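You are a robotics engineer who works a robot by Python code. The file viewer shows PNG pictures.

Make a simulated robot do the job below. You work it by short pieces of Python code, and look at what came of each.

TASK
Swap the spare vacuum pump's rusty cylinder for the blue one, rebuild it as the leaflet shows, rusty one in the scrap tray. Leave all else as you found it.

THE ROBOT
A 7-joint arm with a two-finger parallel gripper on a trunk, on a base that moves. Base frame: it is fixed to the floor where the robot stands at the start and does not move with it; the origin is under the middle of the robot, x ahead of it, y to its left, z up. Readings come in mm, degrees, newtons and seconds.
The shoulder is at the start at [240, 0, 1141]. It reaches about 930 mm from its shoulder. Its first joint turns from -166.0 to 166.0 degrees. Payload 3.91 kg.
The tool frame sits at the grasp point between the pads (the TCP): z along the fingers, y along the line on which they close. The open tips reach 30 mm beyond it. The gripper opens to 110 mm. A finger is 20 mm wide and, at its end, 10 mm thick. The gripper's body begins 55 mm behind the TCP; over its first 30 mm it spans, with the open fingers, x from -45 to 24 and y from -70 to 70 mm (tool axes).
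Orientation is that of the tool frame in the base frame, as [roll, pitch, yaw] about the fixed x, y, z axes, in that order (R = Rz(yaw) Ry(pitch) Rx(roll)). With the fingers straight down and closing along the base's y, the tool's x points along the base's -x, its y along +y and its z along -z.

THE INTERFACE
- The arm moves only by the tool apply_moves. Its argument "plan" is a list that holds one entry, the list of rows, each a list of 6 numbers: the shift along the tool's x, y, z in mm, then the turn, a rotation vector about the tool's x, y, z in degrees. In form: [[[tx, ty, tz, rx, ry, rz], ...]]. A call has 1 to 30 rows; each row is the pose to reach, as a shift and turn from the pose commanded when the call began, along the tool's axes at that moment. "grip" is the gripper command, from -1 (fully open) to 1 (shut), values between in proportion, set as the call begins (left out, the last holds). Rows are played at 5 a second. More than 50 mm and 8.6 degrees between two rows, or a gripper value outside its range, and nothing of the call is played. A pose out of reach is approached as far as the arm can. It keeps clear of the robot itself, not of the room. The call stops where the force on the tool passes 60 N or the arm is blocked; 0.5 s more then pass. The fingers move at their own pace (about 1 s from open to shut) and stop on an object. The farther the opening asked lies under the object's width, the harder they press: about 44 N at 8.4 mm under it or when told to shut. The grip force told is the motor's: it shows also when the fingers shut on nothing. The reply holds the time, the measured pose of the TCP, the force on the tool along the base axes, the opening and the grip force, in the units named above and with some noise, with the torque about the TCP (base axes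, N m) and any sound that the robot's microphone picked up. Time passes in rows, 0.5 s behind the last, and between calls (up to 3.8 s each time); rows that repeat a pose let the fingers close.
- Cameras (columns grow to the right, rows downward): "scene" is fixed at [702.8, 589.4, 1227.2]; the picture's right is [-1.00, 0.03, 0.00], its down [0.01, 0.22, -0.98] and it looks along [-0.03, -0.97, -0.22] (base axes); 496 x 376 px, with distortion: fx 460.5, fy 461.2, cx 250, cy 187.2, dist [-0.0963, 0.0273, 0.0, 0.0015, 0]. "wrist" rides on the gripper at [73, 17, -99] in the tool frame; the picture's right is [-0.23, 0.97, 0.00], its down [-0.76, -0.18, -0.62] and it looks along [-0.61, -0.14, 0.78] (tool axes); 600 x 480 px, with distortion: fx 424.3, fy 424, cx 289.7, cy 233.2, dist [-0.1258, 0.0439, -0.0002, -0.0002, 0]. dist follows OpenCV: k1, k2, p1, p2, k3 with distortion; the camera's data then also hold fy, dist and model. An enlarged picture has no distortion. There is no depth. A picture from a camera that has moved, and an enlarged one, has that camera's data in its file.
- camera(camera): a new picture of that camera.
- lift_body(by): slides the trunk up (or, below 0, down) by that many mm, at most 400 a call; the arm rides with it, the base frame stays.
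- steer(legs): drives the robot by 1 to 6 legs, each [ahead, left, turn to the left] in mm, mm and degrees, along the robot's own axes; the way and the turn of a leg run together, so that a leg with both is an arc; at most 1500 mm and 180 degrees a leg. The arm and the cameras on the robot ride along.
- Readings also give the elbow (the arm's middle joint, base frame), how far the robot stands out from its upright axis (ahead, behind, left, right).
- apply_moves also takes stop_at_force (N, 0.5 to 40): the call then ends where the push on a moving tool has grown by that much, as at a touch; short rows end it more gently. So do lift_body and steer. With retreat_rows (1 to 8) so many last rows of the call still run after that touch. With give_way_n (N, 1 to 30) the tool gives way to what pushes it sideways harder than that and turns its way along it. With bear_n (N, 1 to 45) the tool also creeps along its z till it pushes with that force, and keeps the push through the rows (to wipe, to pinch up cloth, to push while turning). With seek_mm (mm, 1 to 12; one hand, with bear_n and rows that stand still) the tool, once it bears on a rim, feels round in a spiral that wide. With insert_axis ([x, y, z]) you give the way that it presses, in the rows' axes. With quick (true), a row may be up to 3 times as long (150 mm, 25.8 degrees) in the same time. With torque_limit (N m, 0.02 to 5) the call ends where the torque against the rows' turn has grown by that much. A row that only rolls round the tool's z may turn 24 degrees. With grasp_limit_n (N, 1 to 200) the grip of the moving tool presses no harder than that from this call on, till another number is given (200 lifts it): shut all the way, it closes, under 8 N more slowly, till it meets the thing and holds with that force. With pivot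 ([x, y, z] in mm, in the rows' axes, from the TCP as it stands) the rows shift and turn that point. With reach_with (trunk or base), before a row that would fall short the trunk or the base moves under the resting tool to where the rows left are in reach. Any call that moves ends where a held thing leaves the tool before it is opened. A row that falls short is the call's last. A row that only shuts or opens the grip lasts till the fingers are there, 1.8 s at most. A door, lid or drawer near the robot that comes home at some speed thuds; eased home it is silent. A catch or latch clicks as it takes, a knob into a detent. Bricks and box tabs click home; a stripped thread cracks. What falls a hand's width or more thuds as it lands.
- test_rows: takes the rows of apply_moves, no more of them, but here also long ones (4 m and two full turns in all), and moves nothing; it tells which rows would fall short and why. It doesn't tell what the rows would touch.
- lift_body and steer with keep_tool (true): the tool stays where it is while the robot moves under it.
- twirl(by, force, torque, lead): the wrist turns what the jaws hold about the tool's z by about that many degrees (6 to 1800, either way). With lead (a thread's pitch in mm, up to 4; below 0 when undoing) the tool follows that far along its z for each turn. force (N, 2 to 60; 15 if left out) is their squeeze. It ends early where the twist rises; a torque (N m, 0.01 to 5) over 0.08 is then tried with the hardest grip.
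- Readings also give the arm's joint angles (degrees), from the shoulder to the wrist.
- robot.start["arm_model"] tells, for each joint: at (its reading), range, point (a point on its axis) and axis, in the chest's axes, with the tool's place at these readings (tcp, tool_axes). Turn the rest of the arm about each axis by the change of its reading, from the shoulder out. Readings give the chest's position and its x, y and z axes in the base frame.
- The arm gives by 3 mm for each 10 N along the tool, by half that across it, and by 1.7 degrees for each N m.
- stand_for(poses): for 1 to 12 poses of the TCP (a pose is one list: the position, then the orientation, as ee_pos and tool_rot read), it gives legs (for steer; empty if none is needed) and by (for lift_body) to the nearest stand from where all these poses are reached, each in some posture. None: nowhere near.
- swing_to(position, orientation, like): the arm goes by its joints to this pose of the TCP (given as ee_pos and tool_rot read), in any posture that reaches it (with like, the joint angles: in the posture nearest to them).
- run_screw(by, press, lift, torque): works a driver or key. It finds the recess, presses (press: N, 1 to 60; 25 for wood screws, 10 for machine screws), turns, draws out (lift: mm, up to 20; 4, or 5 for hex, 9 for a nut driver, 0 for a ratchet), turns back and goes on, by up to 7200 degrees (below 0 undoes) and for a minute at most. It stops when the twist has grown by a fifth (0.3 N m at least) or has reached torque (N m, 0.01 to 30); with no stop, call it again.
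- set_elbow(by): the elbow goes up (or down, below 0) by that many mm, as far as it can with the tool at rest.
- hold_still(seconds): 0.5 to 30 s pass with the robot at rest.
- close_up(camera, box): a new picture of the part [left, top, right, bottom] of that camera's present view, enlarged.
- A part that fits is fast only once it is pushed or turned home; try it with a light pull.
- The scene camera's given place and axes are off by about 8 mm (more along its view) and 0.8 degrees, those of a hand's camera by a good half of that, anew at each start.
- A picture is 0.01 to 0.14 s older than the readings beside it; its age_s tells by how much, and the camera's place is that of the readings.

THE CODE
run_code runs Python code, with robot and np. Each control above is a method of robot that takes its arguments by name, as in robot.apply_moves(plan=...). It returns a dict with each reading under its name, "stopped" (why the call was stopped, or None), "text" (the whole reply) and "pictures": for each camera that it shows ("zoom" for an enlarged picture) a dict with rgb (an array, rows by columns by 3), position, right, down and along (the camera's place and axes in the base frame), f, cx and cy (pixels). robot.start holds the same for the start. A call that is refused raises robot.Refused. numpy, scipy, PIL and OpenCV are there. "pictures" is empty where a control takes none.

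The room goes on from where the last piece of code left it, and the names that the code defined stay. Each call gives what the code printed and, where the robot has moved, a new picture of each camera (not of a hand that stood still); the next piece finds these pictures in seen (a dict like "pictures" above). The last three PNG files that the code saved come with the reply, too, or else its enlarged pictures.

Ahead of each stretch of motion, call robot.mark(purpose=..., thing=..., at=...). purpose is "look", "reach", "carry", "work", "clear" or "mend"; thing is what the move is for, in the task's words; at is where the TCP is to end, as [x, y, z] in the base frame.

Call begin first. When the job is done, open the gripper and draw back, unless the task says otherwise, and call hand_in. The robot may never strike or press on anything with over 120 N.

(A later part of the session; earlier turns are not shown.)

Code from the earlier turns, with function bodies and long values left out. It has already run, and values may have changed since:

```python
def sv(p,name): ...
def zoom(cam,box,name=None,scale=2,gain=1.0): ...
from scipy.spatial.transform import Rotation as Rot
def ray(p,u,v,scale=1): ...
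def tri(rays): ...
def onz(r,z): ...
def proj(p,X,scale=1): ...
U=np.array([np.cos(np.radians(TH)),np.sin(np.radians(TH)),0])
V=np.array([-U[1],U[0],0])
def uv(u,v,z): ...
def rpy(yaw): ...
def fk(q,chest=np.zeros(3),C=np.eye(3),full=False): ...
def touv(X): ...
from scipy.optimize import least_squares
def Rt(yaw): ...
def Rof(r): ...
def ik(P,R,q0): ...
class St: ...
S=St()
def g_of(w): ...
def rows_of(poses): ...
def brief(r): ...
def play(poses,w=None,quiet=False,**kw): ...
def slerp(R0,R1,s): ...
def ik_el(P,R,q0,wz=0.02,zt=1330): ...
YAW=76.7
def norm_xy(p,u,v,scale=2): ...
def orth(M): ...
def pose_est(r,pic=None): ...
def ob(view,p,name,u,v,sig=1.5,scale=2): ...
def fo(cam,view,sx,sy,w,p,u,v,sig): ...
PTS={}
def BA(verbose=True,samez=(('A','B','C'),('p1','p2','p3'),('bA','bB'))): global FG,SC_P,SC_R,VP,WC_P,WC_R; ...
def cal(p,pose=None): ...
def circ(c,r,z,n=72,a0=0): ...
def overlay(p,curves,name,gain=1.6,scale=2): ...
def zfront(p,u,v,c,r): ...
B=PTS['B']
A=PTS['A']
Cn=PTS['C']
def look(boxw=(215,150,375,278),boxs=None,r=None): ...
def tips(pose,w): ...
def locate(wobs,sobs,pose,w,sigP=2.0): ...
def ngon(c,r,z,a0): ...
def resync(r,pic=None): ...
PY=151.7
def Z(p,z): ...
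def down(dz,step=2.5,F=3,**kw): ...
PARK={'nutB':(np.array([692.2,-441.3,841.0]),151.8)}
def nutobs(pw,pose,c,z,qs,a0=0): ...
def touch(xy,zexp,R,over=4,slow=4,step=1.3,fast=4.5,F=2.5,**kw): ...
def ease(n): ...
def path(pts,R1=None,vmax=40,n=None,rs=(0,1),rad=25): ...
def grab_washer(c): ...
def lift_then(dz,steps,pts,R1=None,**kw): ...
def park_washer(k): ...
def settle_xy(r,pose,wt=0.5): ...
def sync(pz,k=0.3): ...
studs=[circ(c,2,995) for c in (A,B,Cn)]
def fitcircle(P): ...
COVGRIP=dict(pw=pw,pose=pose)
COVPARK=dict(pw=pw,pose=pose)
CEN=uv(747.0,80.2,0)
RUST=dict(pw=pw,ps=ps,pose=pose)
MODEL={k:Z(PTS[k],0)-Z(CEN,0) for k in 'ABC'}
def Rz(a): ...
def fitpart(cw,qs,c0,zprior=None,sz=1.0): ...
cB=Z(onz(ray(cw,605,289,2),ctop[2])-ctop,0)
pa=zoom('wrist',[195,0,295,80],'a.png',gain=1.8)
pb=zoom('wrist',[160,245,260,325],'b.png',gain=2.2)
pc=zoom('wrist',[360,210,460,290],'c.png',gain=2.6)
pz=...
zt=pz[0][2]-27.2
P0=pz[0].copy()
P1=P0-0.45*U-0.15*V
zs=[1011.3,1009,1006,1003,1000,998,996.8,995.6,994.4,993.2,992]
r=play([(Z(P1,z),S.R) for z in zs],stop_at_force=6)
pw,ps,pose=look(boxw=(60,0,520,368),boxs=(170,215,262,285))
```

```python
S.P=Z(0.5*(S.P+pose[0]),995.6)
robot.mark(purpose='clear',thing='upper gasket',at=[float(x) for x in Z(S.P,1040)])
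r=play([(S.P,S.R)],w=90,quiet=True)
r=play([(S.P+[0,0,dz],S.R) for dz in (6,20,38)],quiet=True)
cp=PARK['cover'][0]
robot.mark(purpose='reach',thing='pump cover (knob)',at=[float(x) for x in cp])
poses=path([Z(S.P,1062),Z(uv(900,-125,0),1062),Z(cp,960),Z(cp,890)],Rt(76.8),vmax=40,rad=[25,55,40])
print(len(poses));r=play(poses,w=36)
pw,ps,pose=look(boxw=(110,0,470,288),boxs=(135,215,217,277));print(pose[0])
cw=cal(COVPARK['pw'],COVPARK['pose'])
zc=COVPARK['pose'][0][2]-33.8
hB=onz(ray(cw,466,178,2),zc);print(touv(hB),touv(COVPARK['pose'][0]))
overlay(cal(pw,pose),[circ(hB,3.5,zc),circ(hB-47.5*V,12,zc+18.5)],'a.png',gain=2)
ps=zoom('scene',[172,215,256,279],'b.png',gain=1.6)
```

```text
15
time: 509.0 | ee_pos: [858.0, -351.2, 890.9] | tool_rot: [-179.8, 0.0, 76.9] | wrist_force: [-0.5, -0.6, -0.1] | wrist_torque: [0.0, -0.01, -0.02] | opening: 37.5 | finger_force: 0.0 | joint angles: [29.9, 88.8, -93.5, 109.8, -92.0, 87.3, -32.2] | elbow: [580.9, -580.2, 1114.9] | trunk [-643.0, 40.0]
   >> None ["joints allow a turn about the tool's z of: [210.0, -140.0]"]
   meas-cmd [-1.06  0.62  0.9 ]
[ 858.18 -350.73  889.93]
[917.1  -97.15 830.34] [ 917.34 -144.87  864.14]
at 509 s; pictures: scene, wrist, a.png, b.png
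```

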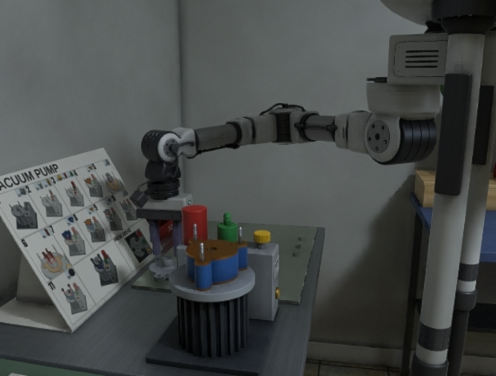

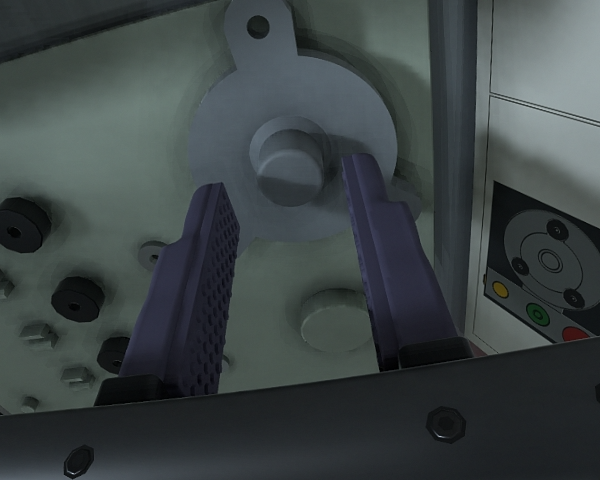

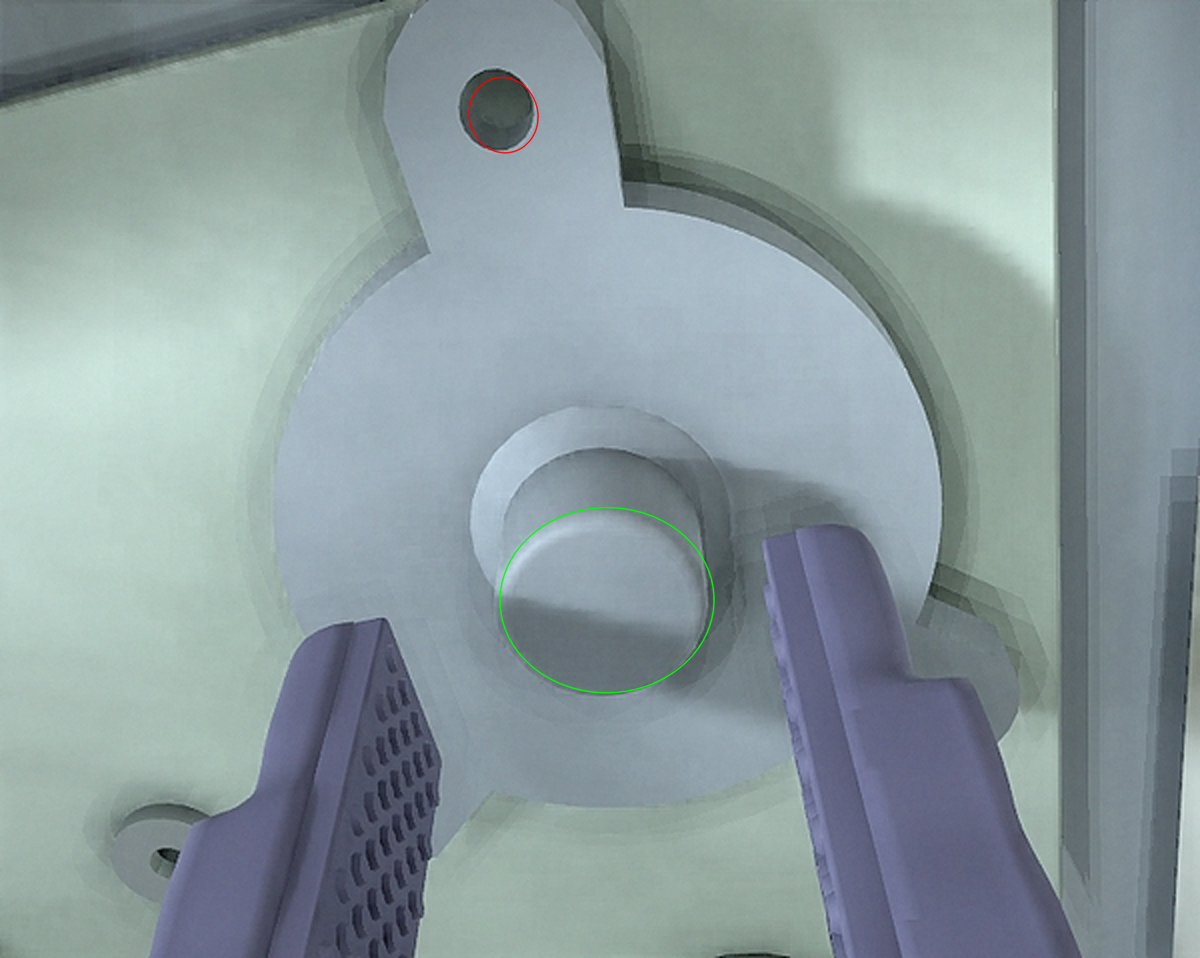

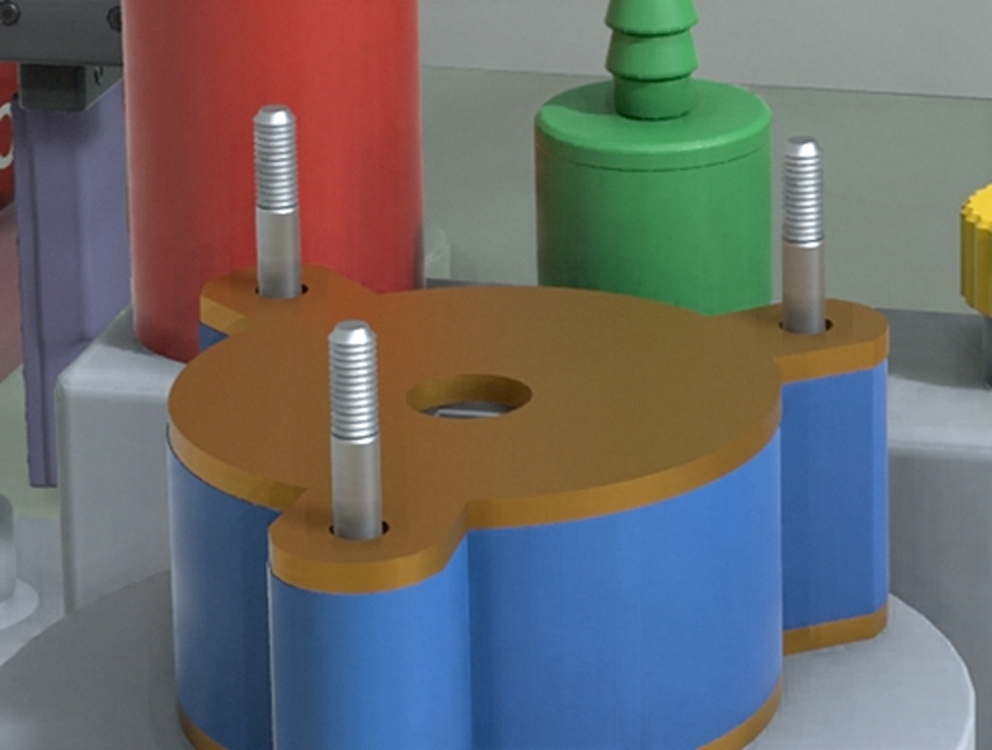

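```python
hB2=onz(ray(cal(pw,pose),496,109,2),zc);tg=Z(hB2-47.5*V,865.0)
sync(pose,0.4)
r=play(path([tg],Rt(76.8),vmax=9),w=32,quiet=True)
r=play([(S.P,S.R)],w=0,grasp_limit_n=200)
pw,ps,pose=look(boxw=(110,0,470,288));print(pose[0])
overlay(cal(pw,pose),[],'a.png',gain=2)
```

```text
time: 511.3 | ee_pos: [858.9, -352.5, 865.1] | tool_rot: [179.9, -0.1, 76.4] | wrist_force: [0.1, -0.4, -0.2] | wrist_torque: [0.03, -0.01, 0.03] | opening: 22.8 | finger_force: 44.0 | joint angles: [30.1, 87.2, -96.0, 109.7, -94.7, 85.1, -31.7] | elbow: [581.4, -581.1, 1100.4] | trunk [-643.0, 40.0]
   >> None ['mean force: [-0.03, -0.1, 0.1]', "joints allow a turn about the tool's z of: [210.0, -140.0]"]
   meas-cmd [ 0.04 -1.58  0.1 ]
[ 859.11 -352.86  865.22]
at 511 s; pictures: scene, wrist, a.png
```

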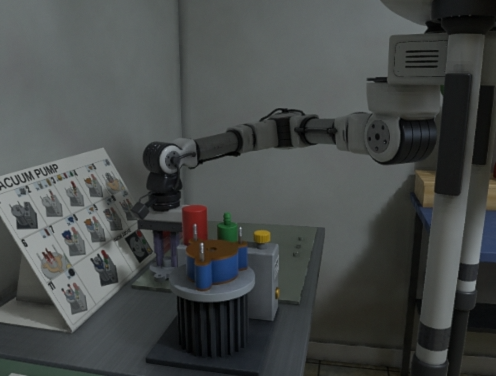

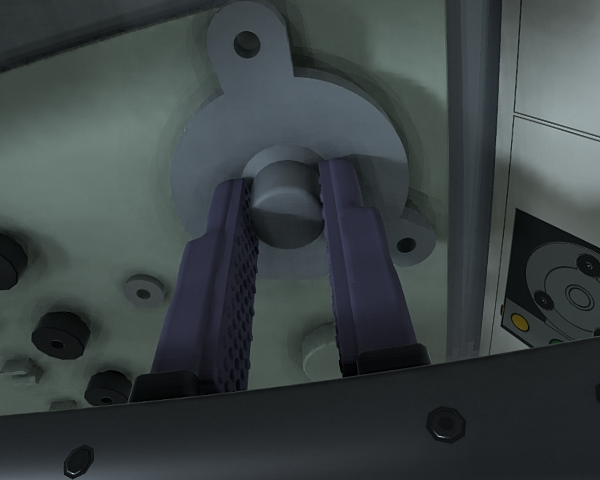

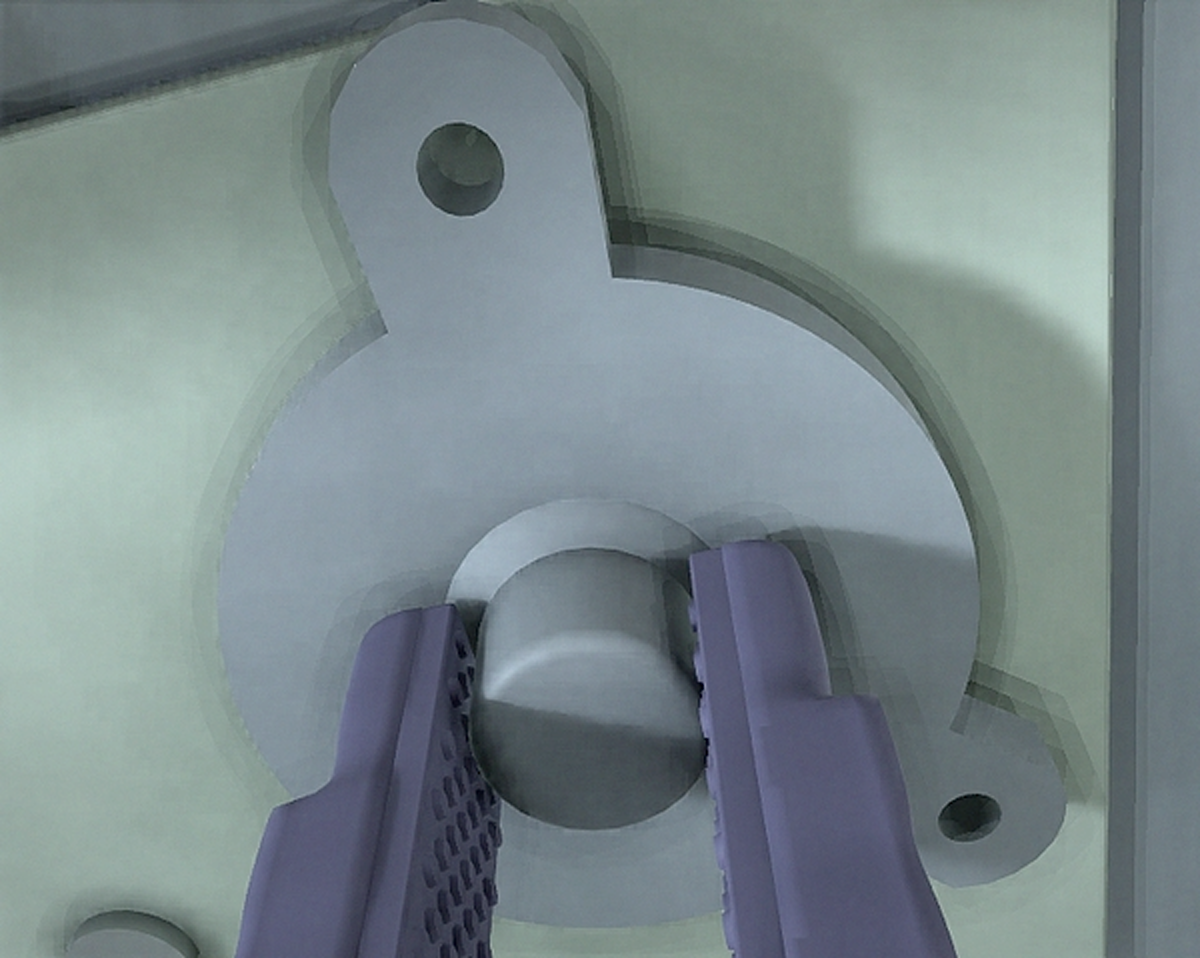

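```python
po=COVGRIP['pose2']
c,a=fitpart(cal(COVGRIP['pw2'],po),{'B':(467,175),'C':(968,824)},po[0]-[0,0,34],zprior=po[0][2]-33.9,sz=0.3)
print('orig',po[1].T@(c-po[0]),a)
c,a=fitpart(cal(pw,pose),{'B':(460,169),'C':(970,817)},pose[0]-[0,0,34],zprior=pose[0][2]-34,sz=0.5)
INH=pose[1].T@(c-pose[0]);YAWOFF=a-(Rot.from_matrix(pose[1]).as_euler('xyz',degrees=True)[2]-YAW)
print('in hand',INH,'yaw off',YAWOFF)
S.P=0.5*S.P+0.5*pose[0];S.R=slerp(S.R,Rof(r),0.7)
YI=YAW-YAWOFF
tg=Z(CEN,1049)-Z(Rt(YI)@INH,0)
robot.mark(purpose='carry',thing='pump cover onto the pump',at=[float(x) for x in Z(tg,1012.6)])
poses=path([Z(S.P,965),Z(uv(905,-125,0),1078),Z(tg,1078),tg],Rt(YI),vmax=38,rad=[45,55,22])
print(len(poses));r=play(poses)
pw,ps,pose=look(boxw=(110,0,470,288),boxs=(170,205,254,269));print(pose[0])
overlay(cal(pw,pose),studs+[(Z(CEN,968.4)+cB)[None]],'a.png')
overlay(cal(ps),studs+tips(pose,r['opening']),'b.png')
```

```text
fit resid [ 0.23  0.28 -0.33 -0.64  0.68]
orig [-3.65 -0.11 33.7 ] -0.09668482241625076
fit resid [ 0.14  0.16 -0.2  -0.38  0.68]
in hand [-3.06 -0.09 33.65] yaw off 0.32023003966178587
17
time: 515.2 | ee_pos: [744.2, -91.0, 1047.1] | tool_rot: [179.9, 0.0, 76.4] | wrist_force: [0.5, 0.4, -1.8] | wrist_torque: [0.01, 0.01, -0.03] | opening: 22.8 | finger_force: 44.3 | joint angles: [2.2, 107.6, -79.2, 122.2, -69.5, 89.5, 10.0] | elbow: [686.6, -446.9, 1245.6] | trunk [-643.0, 40.0]
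   >> None ["joints allow a turn about the tool's z of: [170.0, -180.0]"]
   meas-cmd [-2.03 -0.16 -1.9 ]
[ 744.34  -90.85 1047.44]
at 515 s; pictures: scene, wrist, a.png, b.png
```

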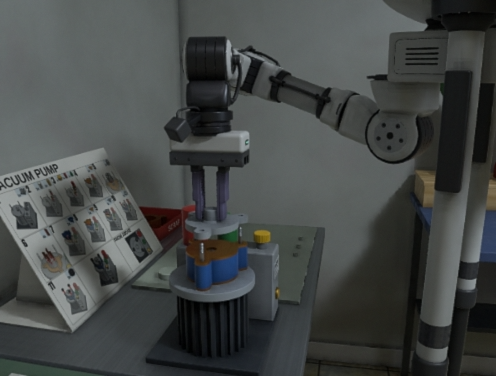

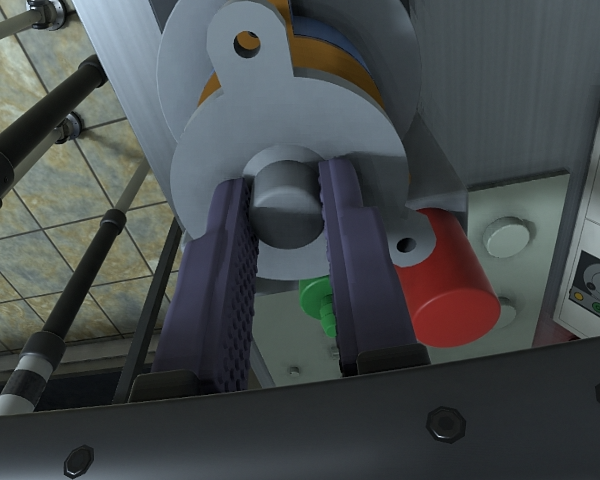

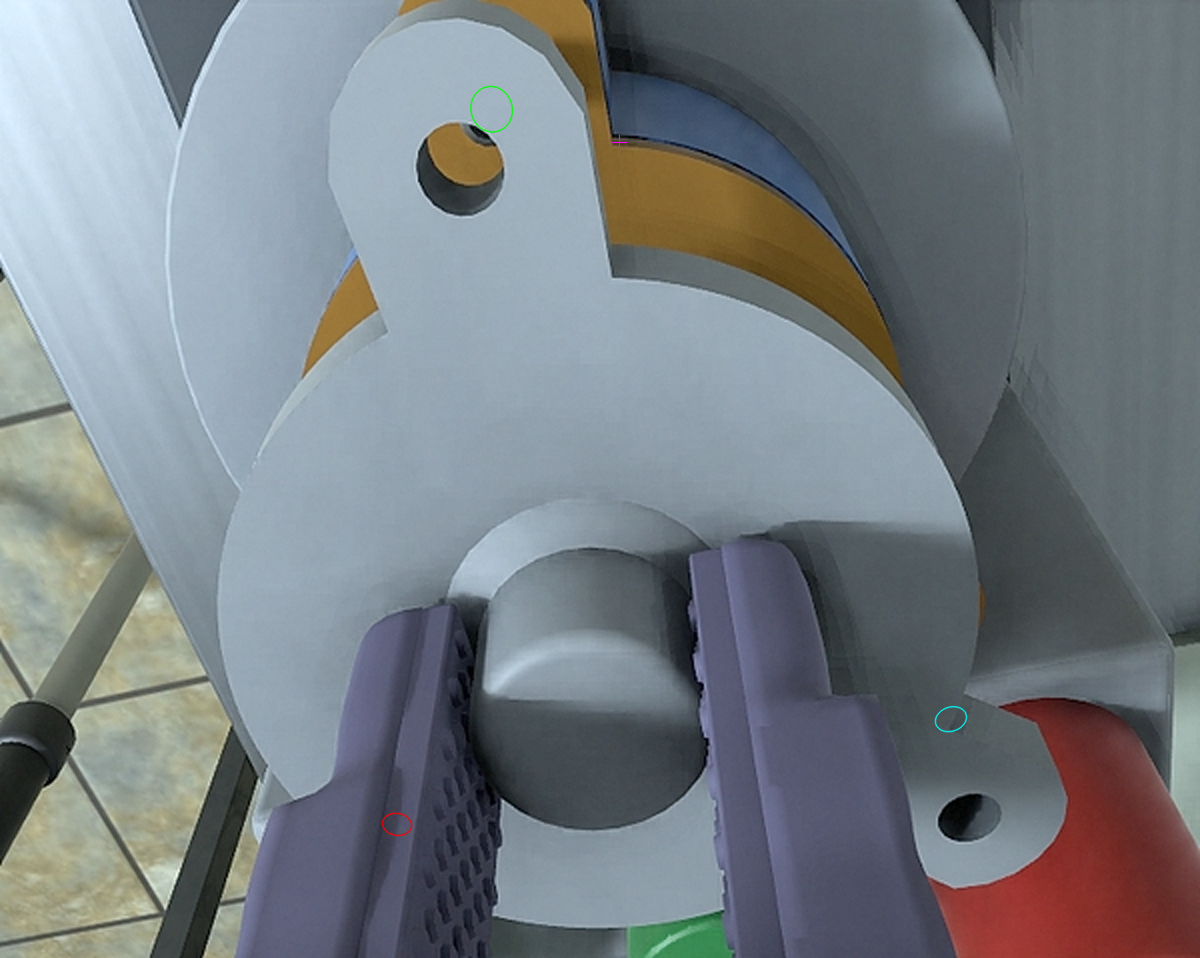

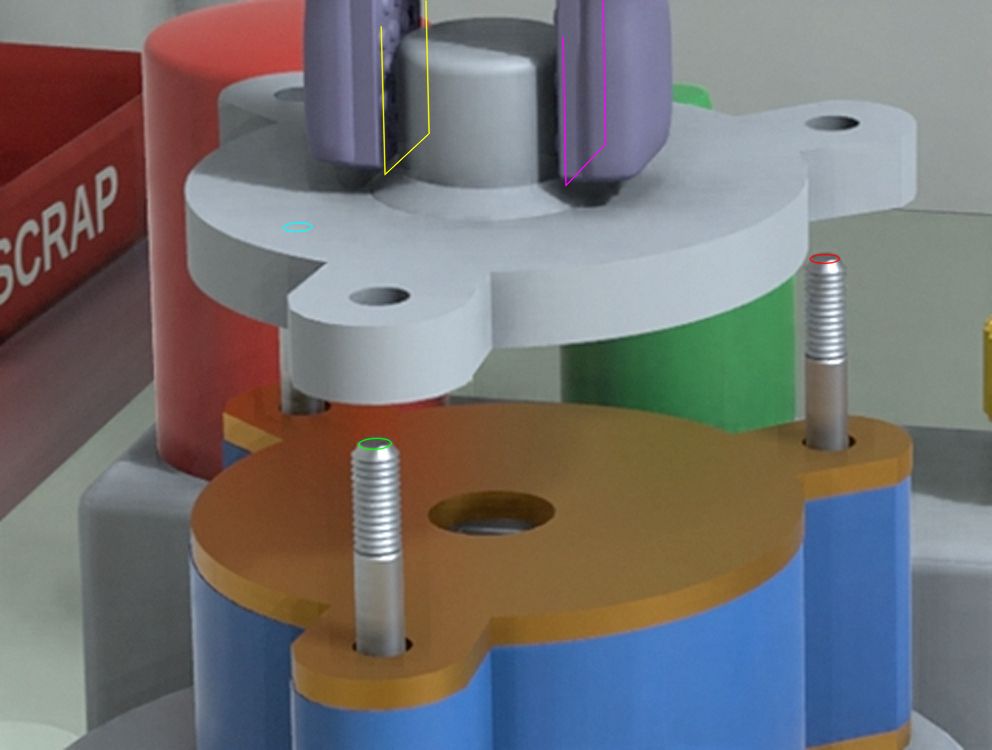

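```python
def locate_part(wobs,sholes,pose,INH,yawoff):
    def f(x):
        P=pose[0]+x[:3];R=pose[1]@Rot.from_rotvec(np.radians(x[3:])).as_matrix()
        res=[x[:3]/2,x[3:]/0.1]
        for p,u,v,X,s in wobs: res.append((proj(cal(p,(P,R)),X,2)[0]-[u,v])/s)
        Rp=R@Rt(YAW-yawoff).T
        for p,u,v,k in sholes: res.append((proj(cal(p),P+R@INH+Rp@MODEL[k],2)[0]-[u,v])/1.5)
        return np.concatenate(res)
    s=least_squares(f,np.zeros(6));print('resid',s.fun[6:])
    P,R=pose[0]+s.x[:3],pose[1]@Rot.from_rotvec(np.radians(s.x[3:])).as_matrix();Rp=R@Rt(YAW-yawoff).T
    for k in 'ABC': print(k,'hole - stud',touv(P+R@INH+Rp@MODEL[k]-Z(PTS[k],995)))
    return P,R
GTOP=Z(CEN-0.3*U-0.2*V,968.4)+cB
pz=locate_part([(pw,612,144,GTOP,3),(pw,487,112,Z(B,995),5)],[(ps,380,296,'B'),(ps,832,123,'A')],pose,INH,YAWOFF)
print(pz[0]-S.P)
sync(pz,0.45)
tg=Z(CEN,1041.5)-Z(Rt(YI)@INH,0)
r=play(path([tg],Rt(YI),vmax=4))
pw,ps,pose=look(boxw=(160,0,320,128),boxs=(170,205,254,269));print(pose[0])
ref=(tg,pose[1])
overlay(cal(pw,ref),studs+[GTOP[None]],'a.png')
overlay(cal(ps),studs+[circ(c_,3.6,1041.5-INH[2]) for c_ in (A,B,Cn)],'b.png')
```

```text
resid [ 0.01  0.39 -0.26 -0.29  0.29 -0.53 -0.15  0.56]
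A hole - stud [-1.14 -0.35 19.18]
B hole - stud [-1.2  -0.32 19.2 ]
C hole - stud [-1.14 -0.3  19.32]
[-1.26 -0.01 -1.11]
time: 516.5 | ee_pos: [746.1, -91.3, 1041.1] | tool_rot: [-180.0, 0.1, 76.4] | wrist_force: [0.1, -0.5, -2.1] | wrist_torque: [-0.02, 0.0, -0.01] | opening: 22.8 | finger_force: 43.7 | joint angles: [2.1, 107.2, -80.0, 122.3, -70.3, 89.1, 9.9] | elbow: [692.3, -450.5, 1240.2] | trunk [-643.0, 40.0]
   >> None ["joints allow a turn about the tool's z of: [170.0, -180.0]"]
   meas-cmd [-0.13 -0.46 -0.4 ]
[ 746.59  -90.86 1040.56]
at 517 s; pictures: scene, wrist, a.png, b.png
```

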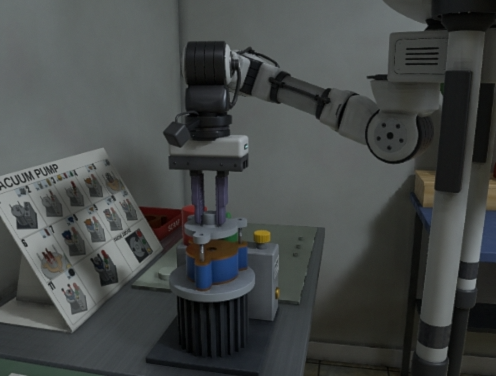

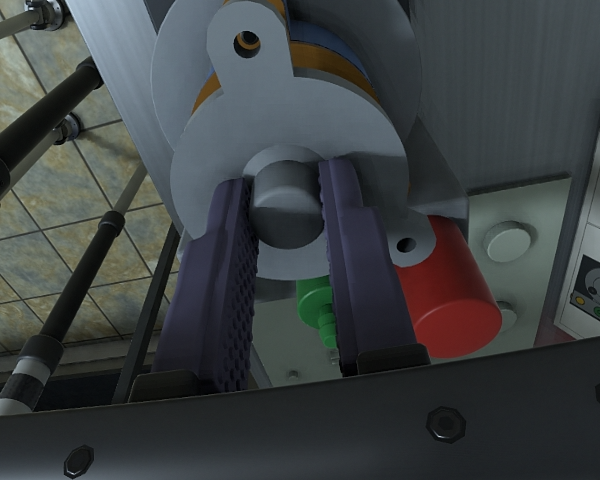

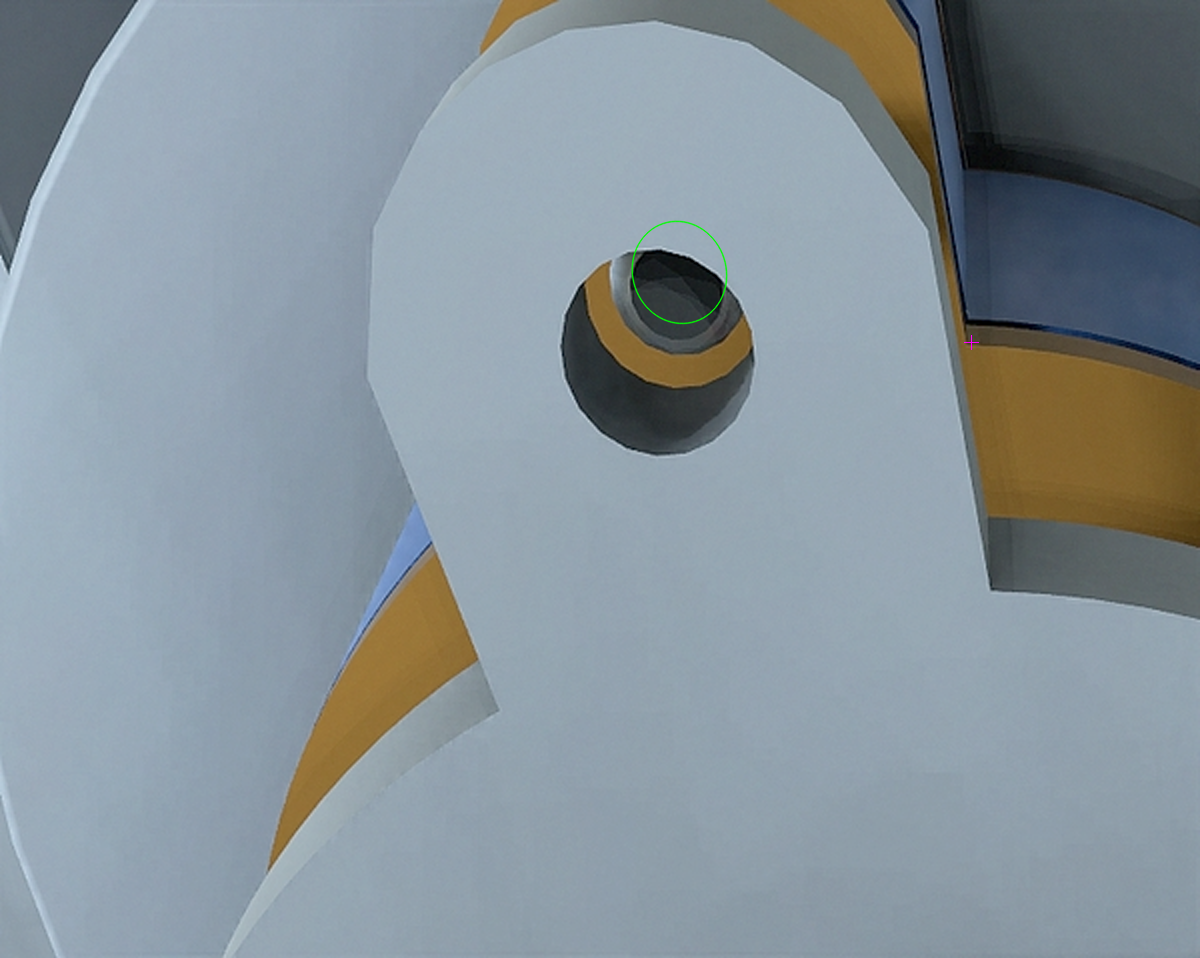

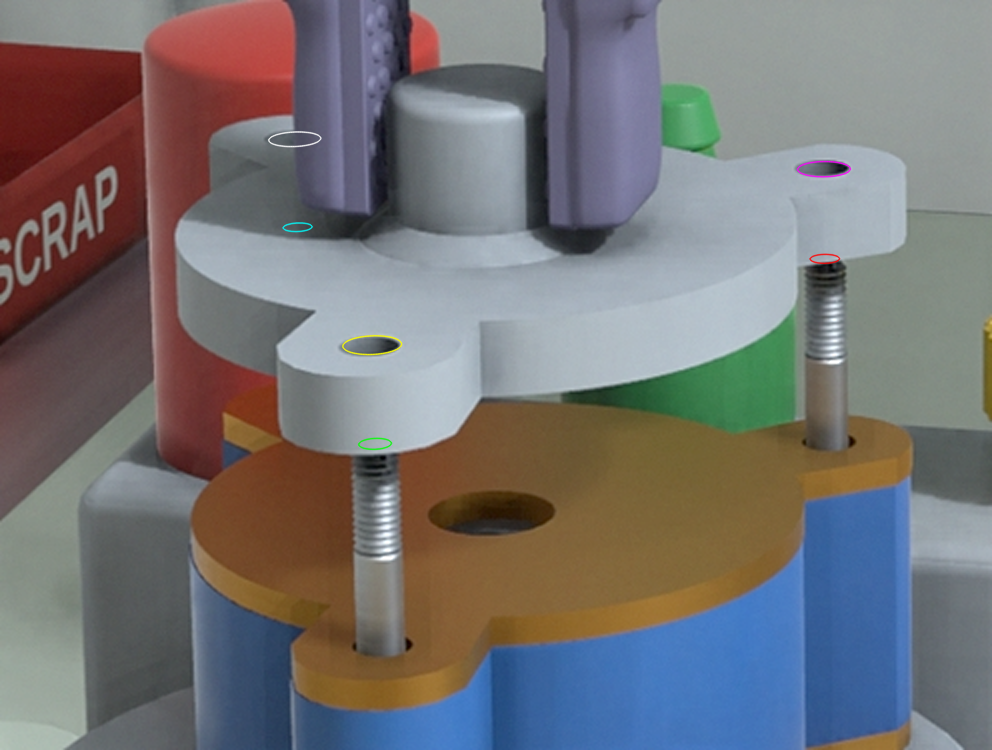

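```python
zs=[1039.8,1037.8,1035.5,1032.5,1029,1025.5,1022,1019,1016.5,1014.5,1013,1011.5,1010,1008.5,1007]
P0=S.P.copy()
r=play([(Z(P0-0.1*U,z),S.R) for z in zs],stop_at_force=6)
if r['stopped']: S.P=Z(S.P,r['ee_pos'][2])
pw,ps,pose=look(boxw=(110,0,470,288),boxs=(170,205,254,269));print(pose[0])
overlay(cal(pw,pose),studs,'a.png')
overlay(cal(ps),studs+[circ(CEN,41,978.6)],'b.png')
```

```text
time: 520.0 | ee_pos: [746.4, -90.7, 1013.1] | tool_rot: [-180.0, 0.0, 76.4] | wrist_force: [0.8, 0.0, 0.6] | wrist_torque: [0.0, 0.07, 0.02] | opening: 22.8 | finger_force: 44.1 | joint angles: [1.8, 105.5, -83.5, 123.8, -73.6, 86.6, 10.7] | elbow: [692.3, -450.9, 1230.5] | trunk [-644.0, 38.0]
   >> stopped in row 15: the force on the tool changed by as much as was asked; the commanded pose now lies on the row's line, as far along as the tool got ["joints allow a turn about the tool's z of: [160.0, -180.0]", "stopped in row 15: the force on the tool changed by as much as was asked; the commanded pose now lies on the row's line, as far along as the tool got"]
   meas-cmd [0.27 0.12 6.1 ]
[ 745.81  -90.33 1012.65]
at 520 s; pictures: scene, wrist, a.png, b.png
```

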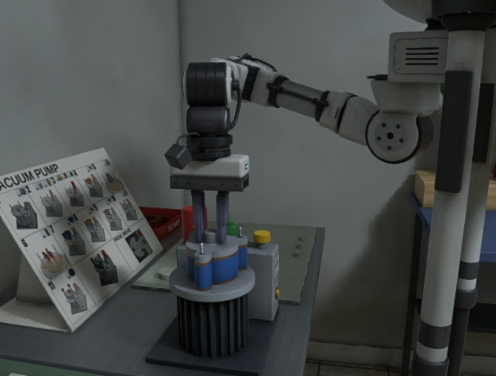

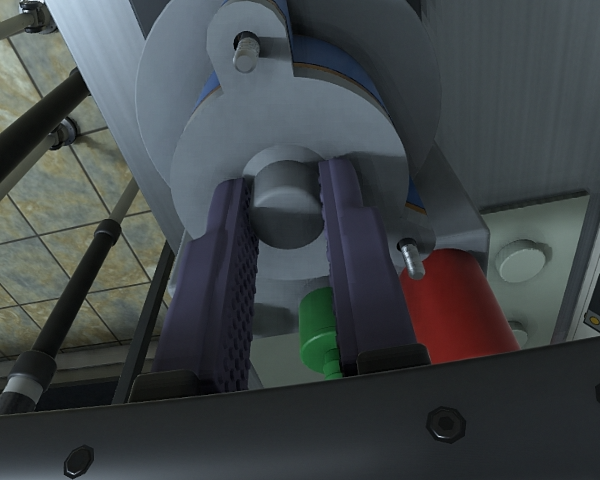

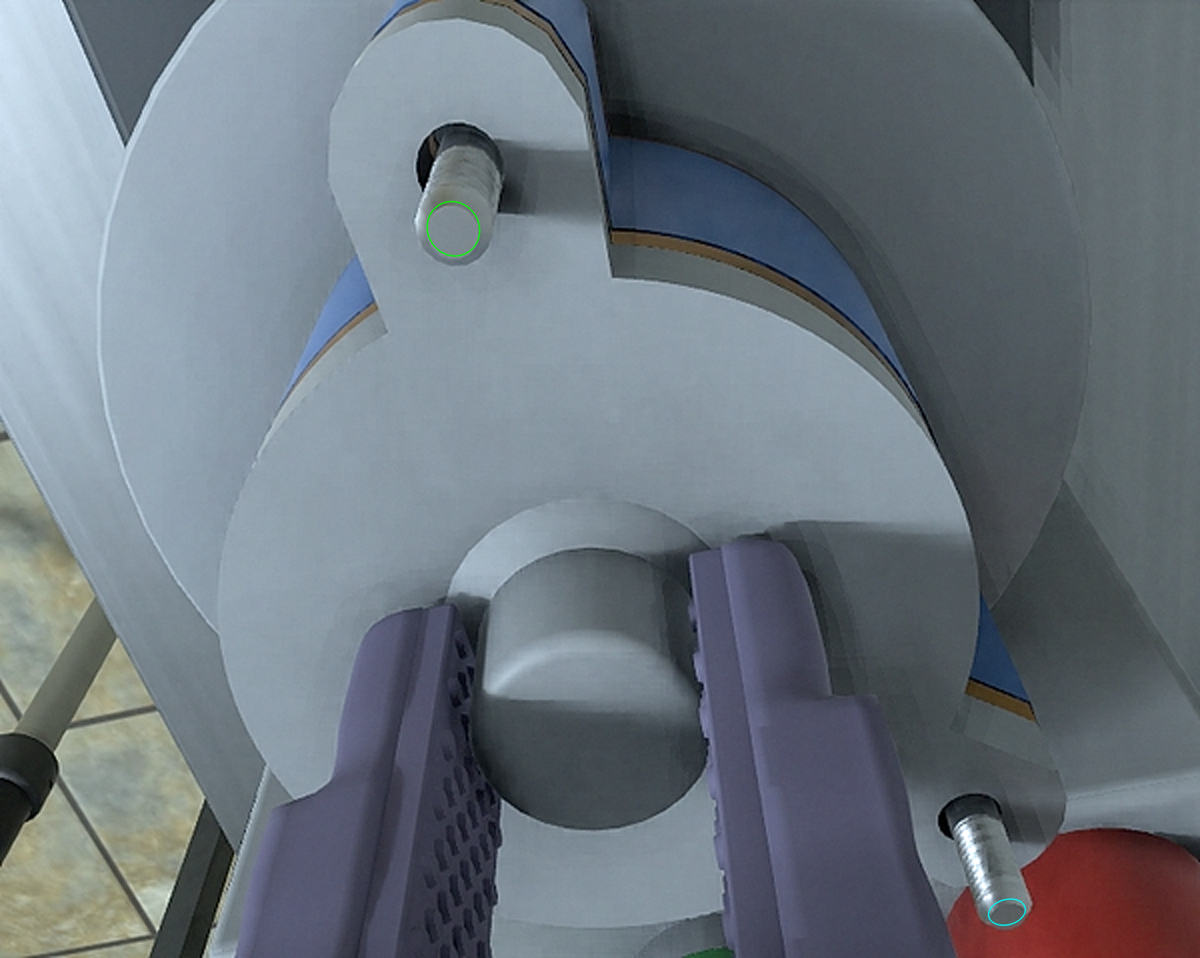

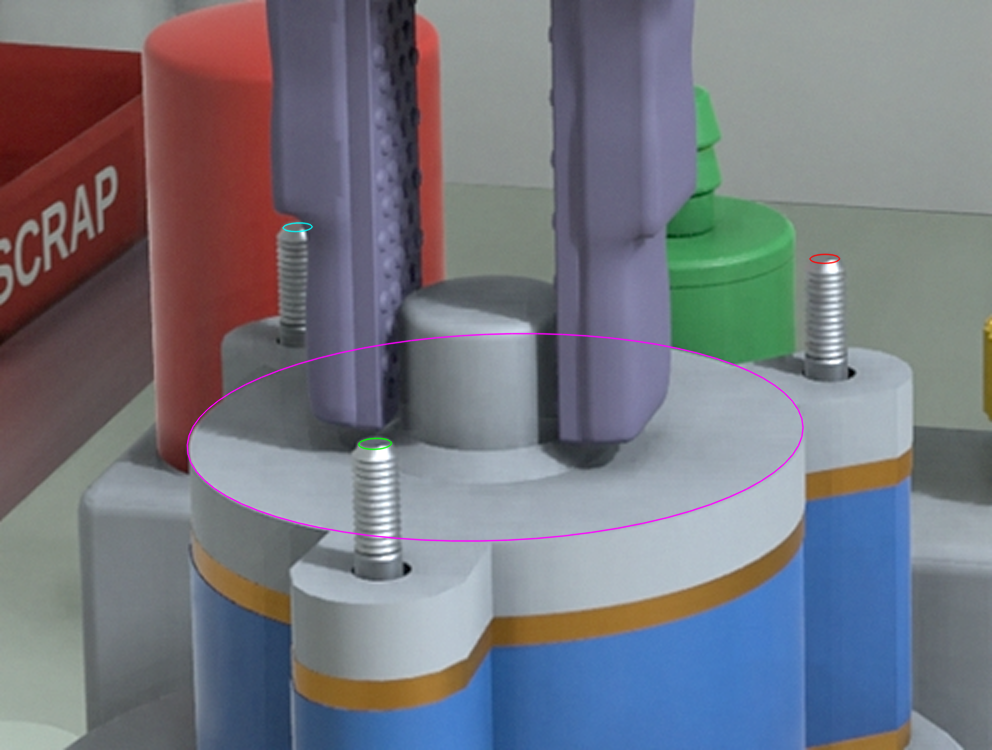

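```python
S.P=Z(0.5*(S.P+pose[0]),1012.6)
robot.mark(purpose='clear',thing='pump cover',at=[float(x) for x in Z(S.P,1060)])
r=play([(S.P,S.R)],w=32,quiet=True)
def goto_washer(key):
    global r,pw,ps,pose
    wp=PARK[key][0]
    robot.mark(purpose='reach',thing='washer on the mat',at=[float(x) for x in Z(wp,838.5)])
    poses=path([Z(S.P,1062),Z(uv(800,-135,0),1062),Z(wp,940),Z(wp,853)],Rt(PY),vmax=42,rs=(0.1,0.85),rad=[25,60,50])
    r=play(poses)
    pw,ps,pose=look(boxw=(215,110,375,238));print(pose[0])
    overlay(cal(pw,pose),[circ(wp,10,811.6),circ(wp,3.5,811.6)],'a.png',gain=2.5)
goto_washer('wC')
ps=zoom('scene',[172,215,256,279],'b.png',gain=1.6)
```

```text
time: 524.4 | ee_pos: [761.2, -386.2, 853.2] | tool_rot: [180.0, 0.1, 151.8] | wrist_force: [-0.3, -0.2, -0.1] | wrist_torque: [0.01, -0.04, -0.01] | opening: 31.8 | finger_force: 0.0 | joint angles: [46.3, 83.3, -98.5, 125.9, -100.5, 87.1, -106.8] | elbow: [486.5, -613.7, 1084.2] | trunk [-644.0, 38.0]
   >> None ["joints allow a turn about the tool's z of: [280.0, -60.0]"]
   meas-cmd [-0.71 -1.01  0.2 ]
[ 761.93 -386.13  852.51]
at 524 s; pictures: scene, wrist, a.png, b.png
```

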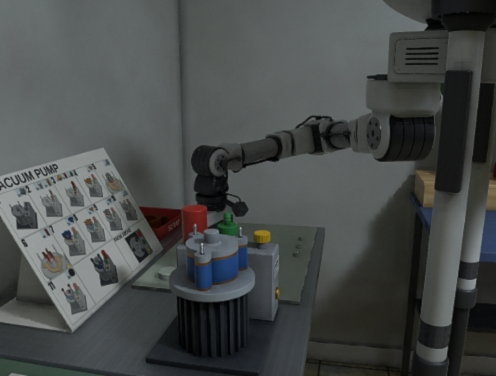

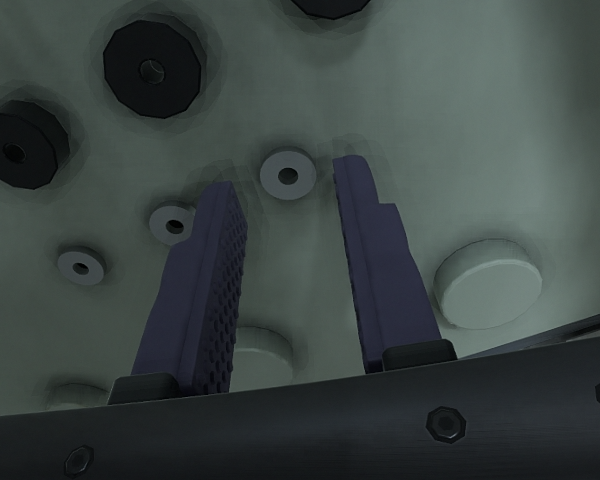

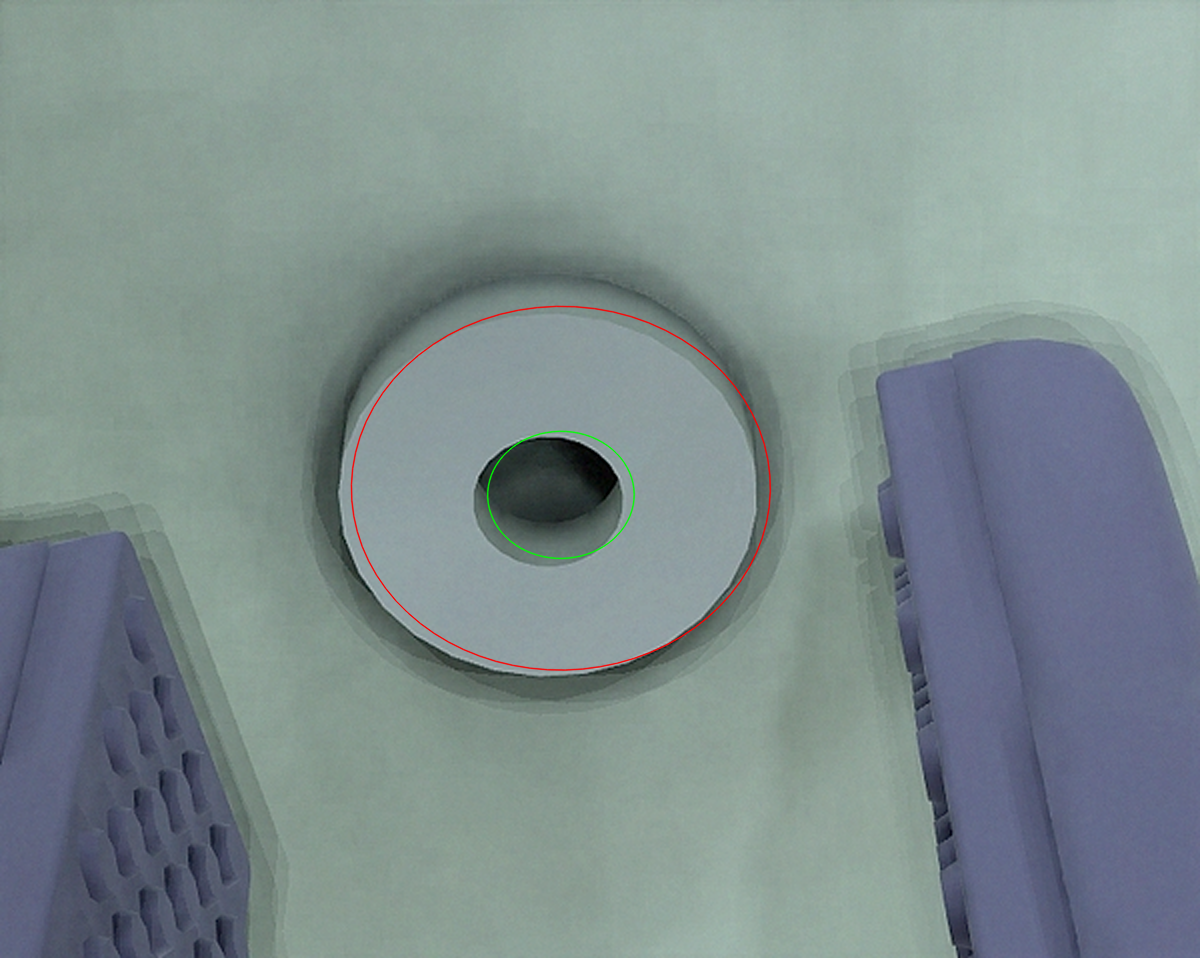

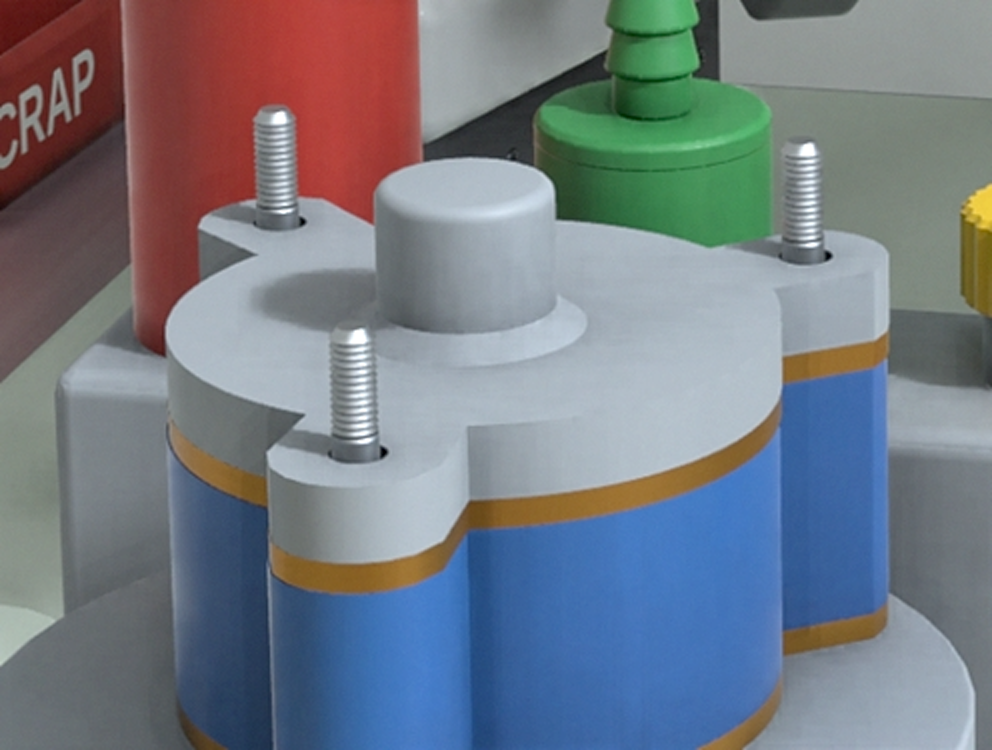

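```python
def pick_washer(q):
    global r,pw,ps,pose
    c=onz(ray(cal(pw,pose),*q,2),811.6);print('washer',c,c-pose[0])
    sync(pose,0.5)
    r=touch(c,838.0,Rt(PY),w=28)
    if not(r['stopped'] and abs(r['ee_pos'][2]-838)<2): print('no proper touch');return False
    S.P=Z(S.P,838.0)
    r=play([(S.P+[0,0,0.6],S.R)]*5,w=0,grasp_limit_n=15)
    pw,ps,pose=look();print(pose[0]);overlay(cal(pw,pose),tips(pose,r['opening']),'a.png',gain=2.5)
    return 17<r['opening']<21
print(pick_washer((548,501)))
```

```text
washer [ 761.76 -385.84  811.6 ] [ -0.17   0.29 -40.91]
time: 526.6 | ee_pos: [762.7, -387.6, 837.4] | tool_rot: [180.0, 0.1, 151.8] | wrist_force: [0.1, 0.5, 0.8] | wrist_torque: [0.0, -0.02, -0.01] | opening: 28.0 | finger_force: 0.0 | joint angles: [46.3, 82.6, -100.4, 125.4, -102.2, 85.9, -107.0] | elbow: [481.3, -612.5, 1075.1] | trunk [-644.0, 38.0]
   >> stopped in row 8: the force on the tool changed by as much as was asked; the commanded pose now lies on the row's line, as far along as the tool got ["joints allow a turn about the tool's z of: [290.0, -60.0]", "stopped in row 8: the force on the tool changed by as much as was asked; the commanded pose now lies on the row's line, as far along as the tool got"]
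   meas-cmd [ 0.94 -1.76  4.5 ]
time: 528.8 | ee_pos: [761.4, -387.3, 840.0] | tool_rot: [-180.0, -0.3, 151.5] | wrist_force: [0.3, -0.7, 0.7] | wrist_torque: [-0.02, -0.02, -0.06] | opening: 17.9 | finger_force: 12.0 | joint angles: [46.1, 82.7, -100.2, 125.2, -101.8, 86.2, -106.7] | elbow: [483.8, -614.3, 1076.0] | trunk [-644.0, 38.0]
   >> None ['mean force: [0.2, 0.19, 0.25]', "joints allow a turn about the tool's z of: [290.0, -60.0]"]
   meas-cmd [-0.36 -1.46  1.4 ]
[ 761.39 -386.71  839.86]
True
at 529 s; pictures: scene, wrist, a.png
```

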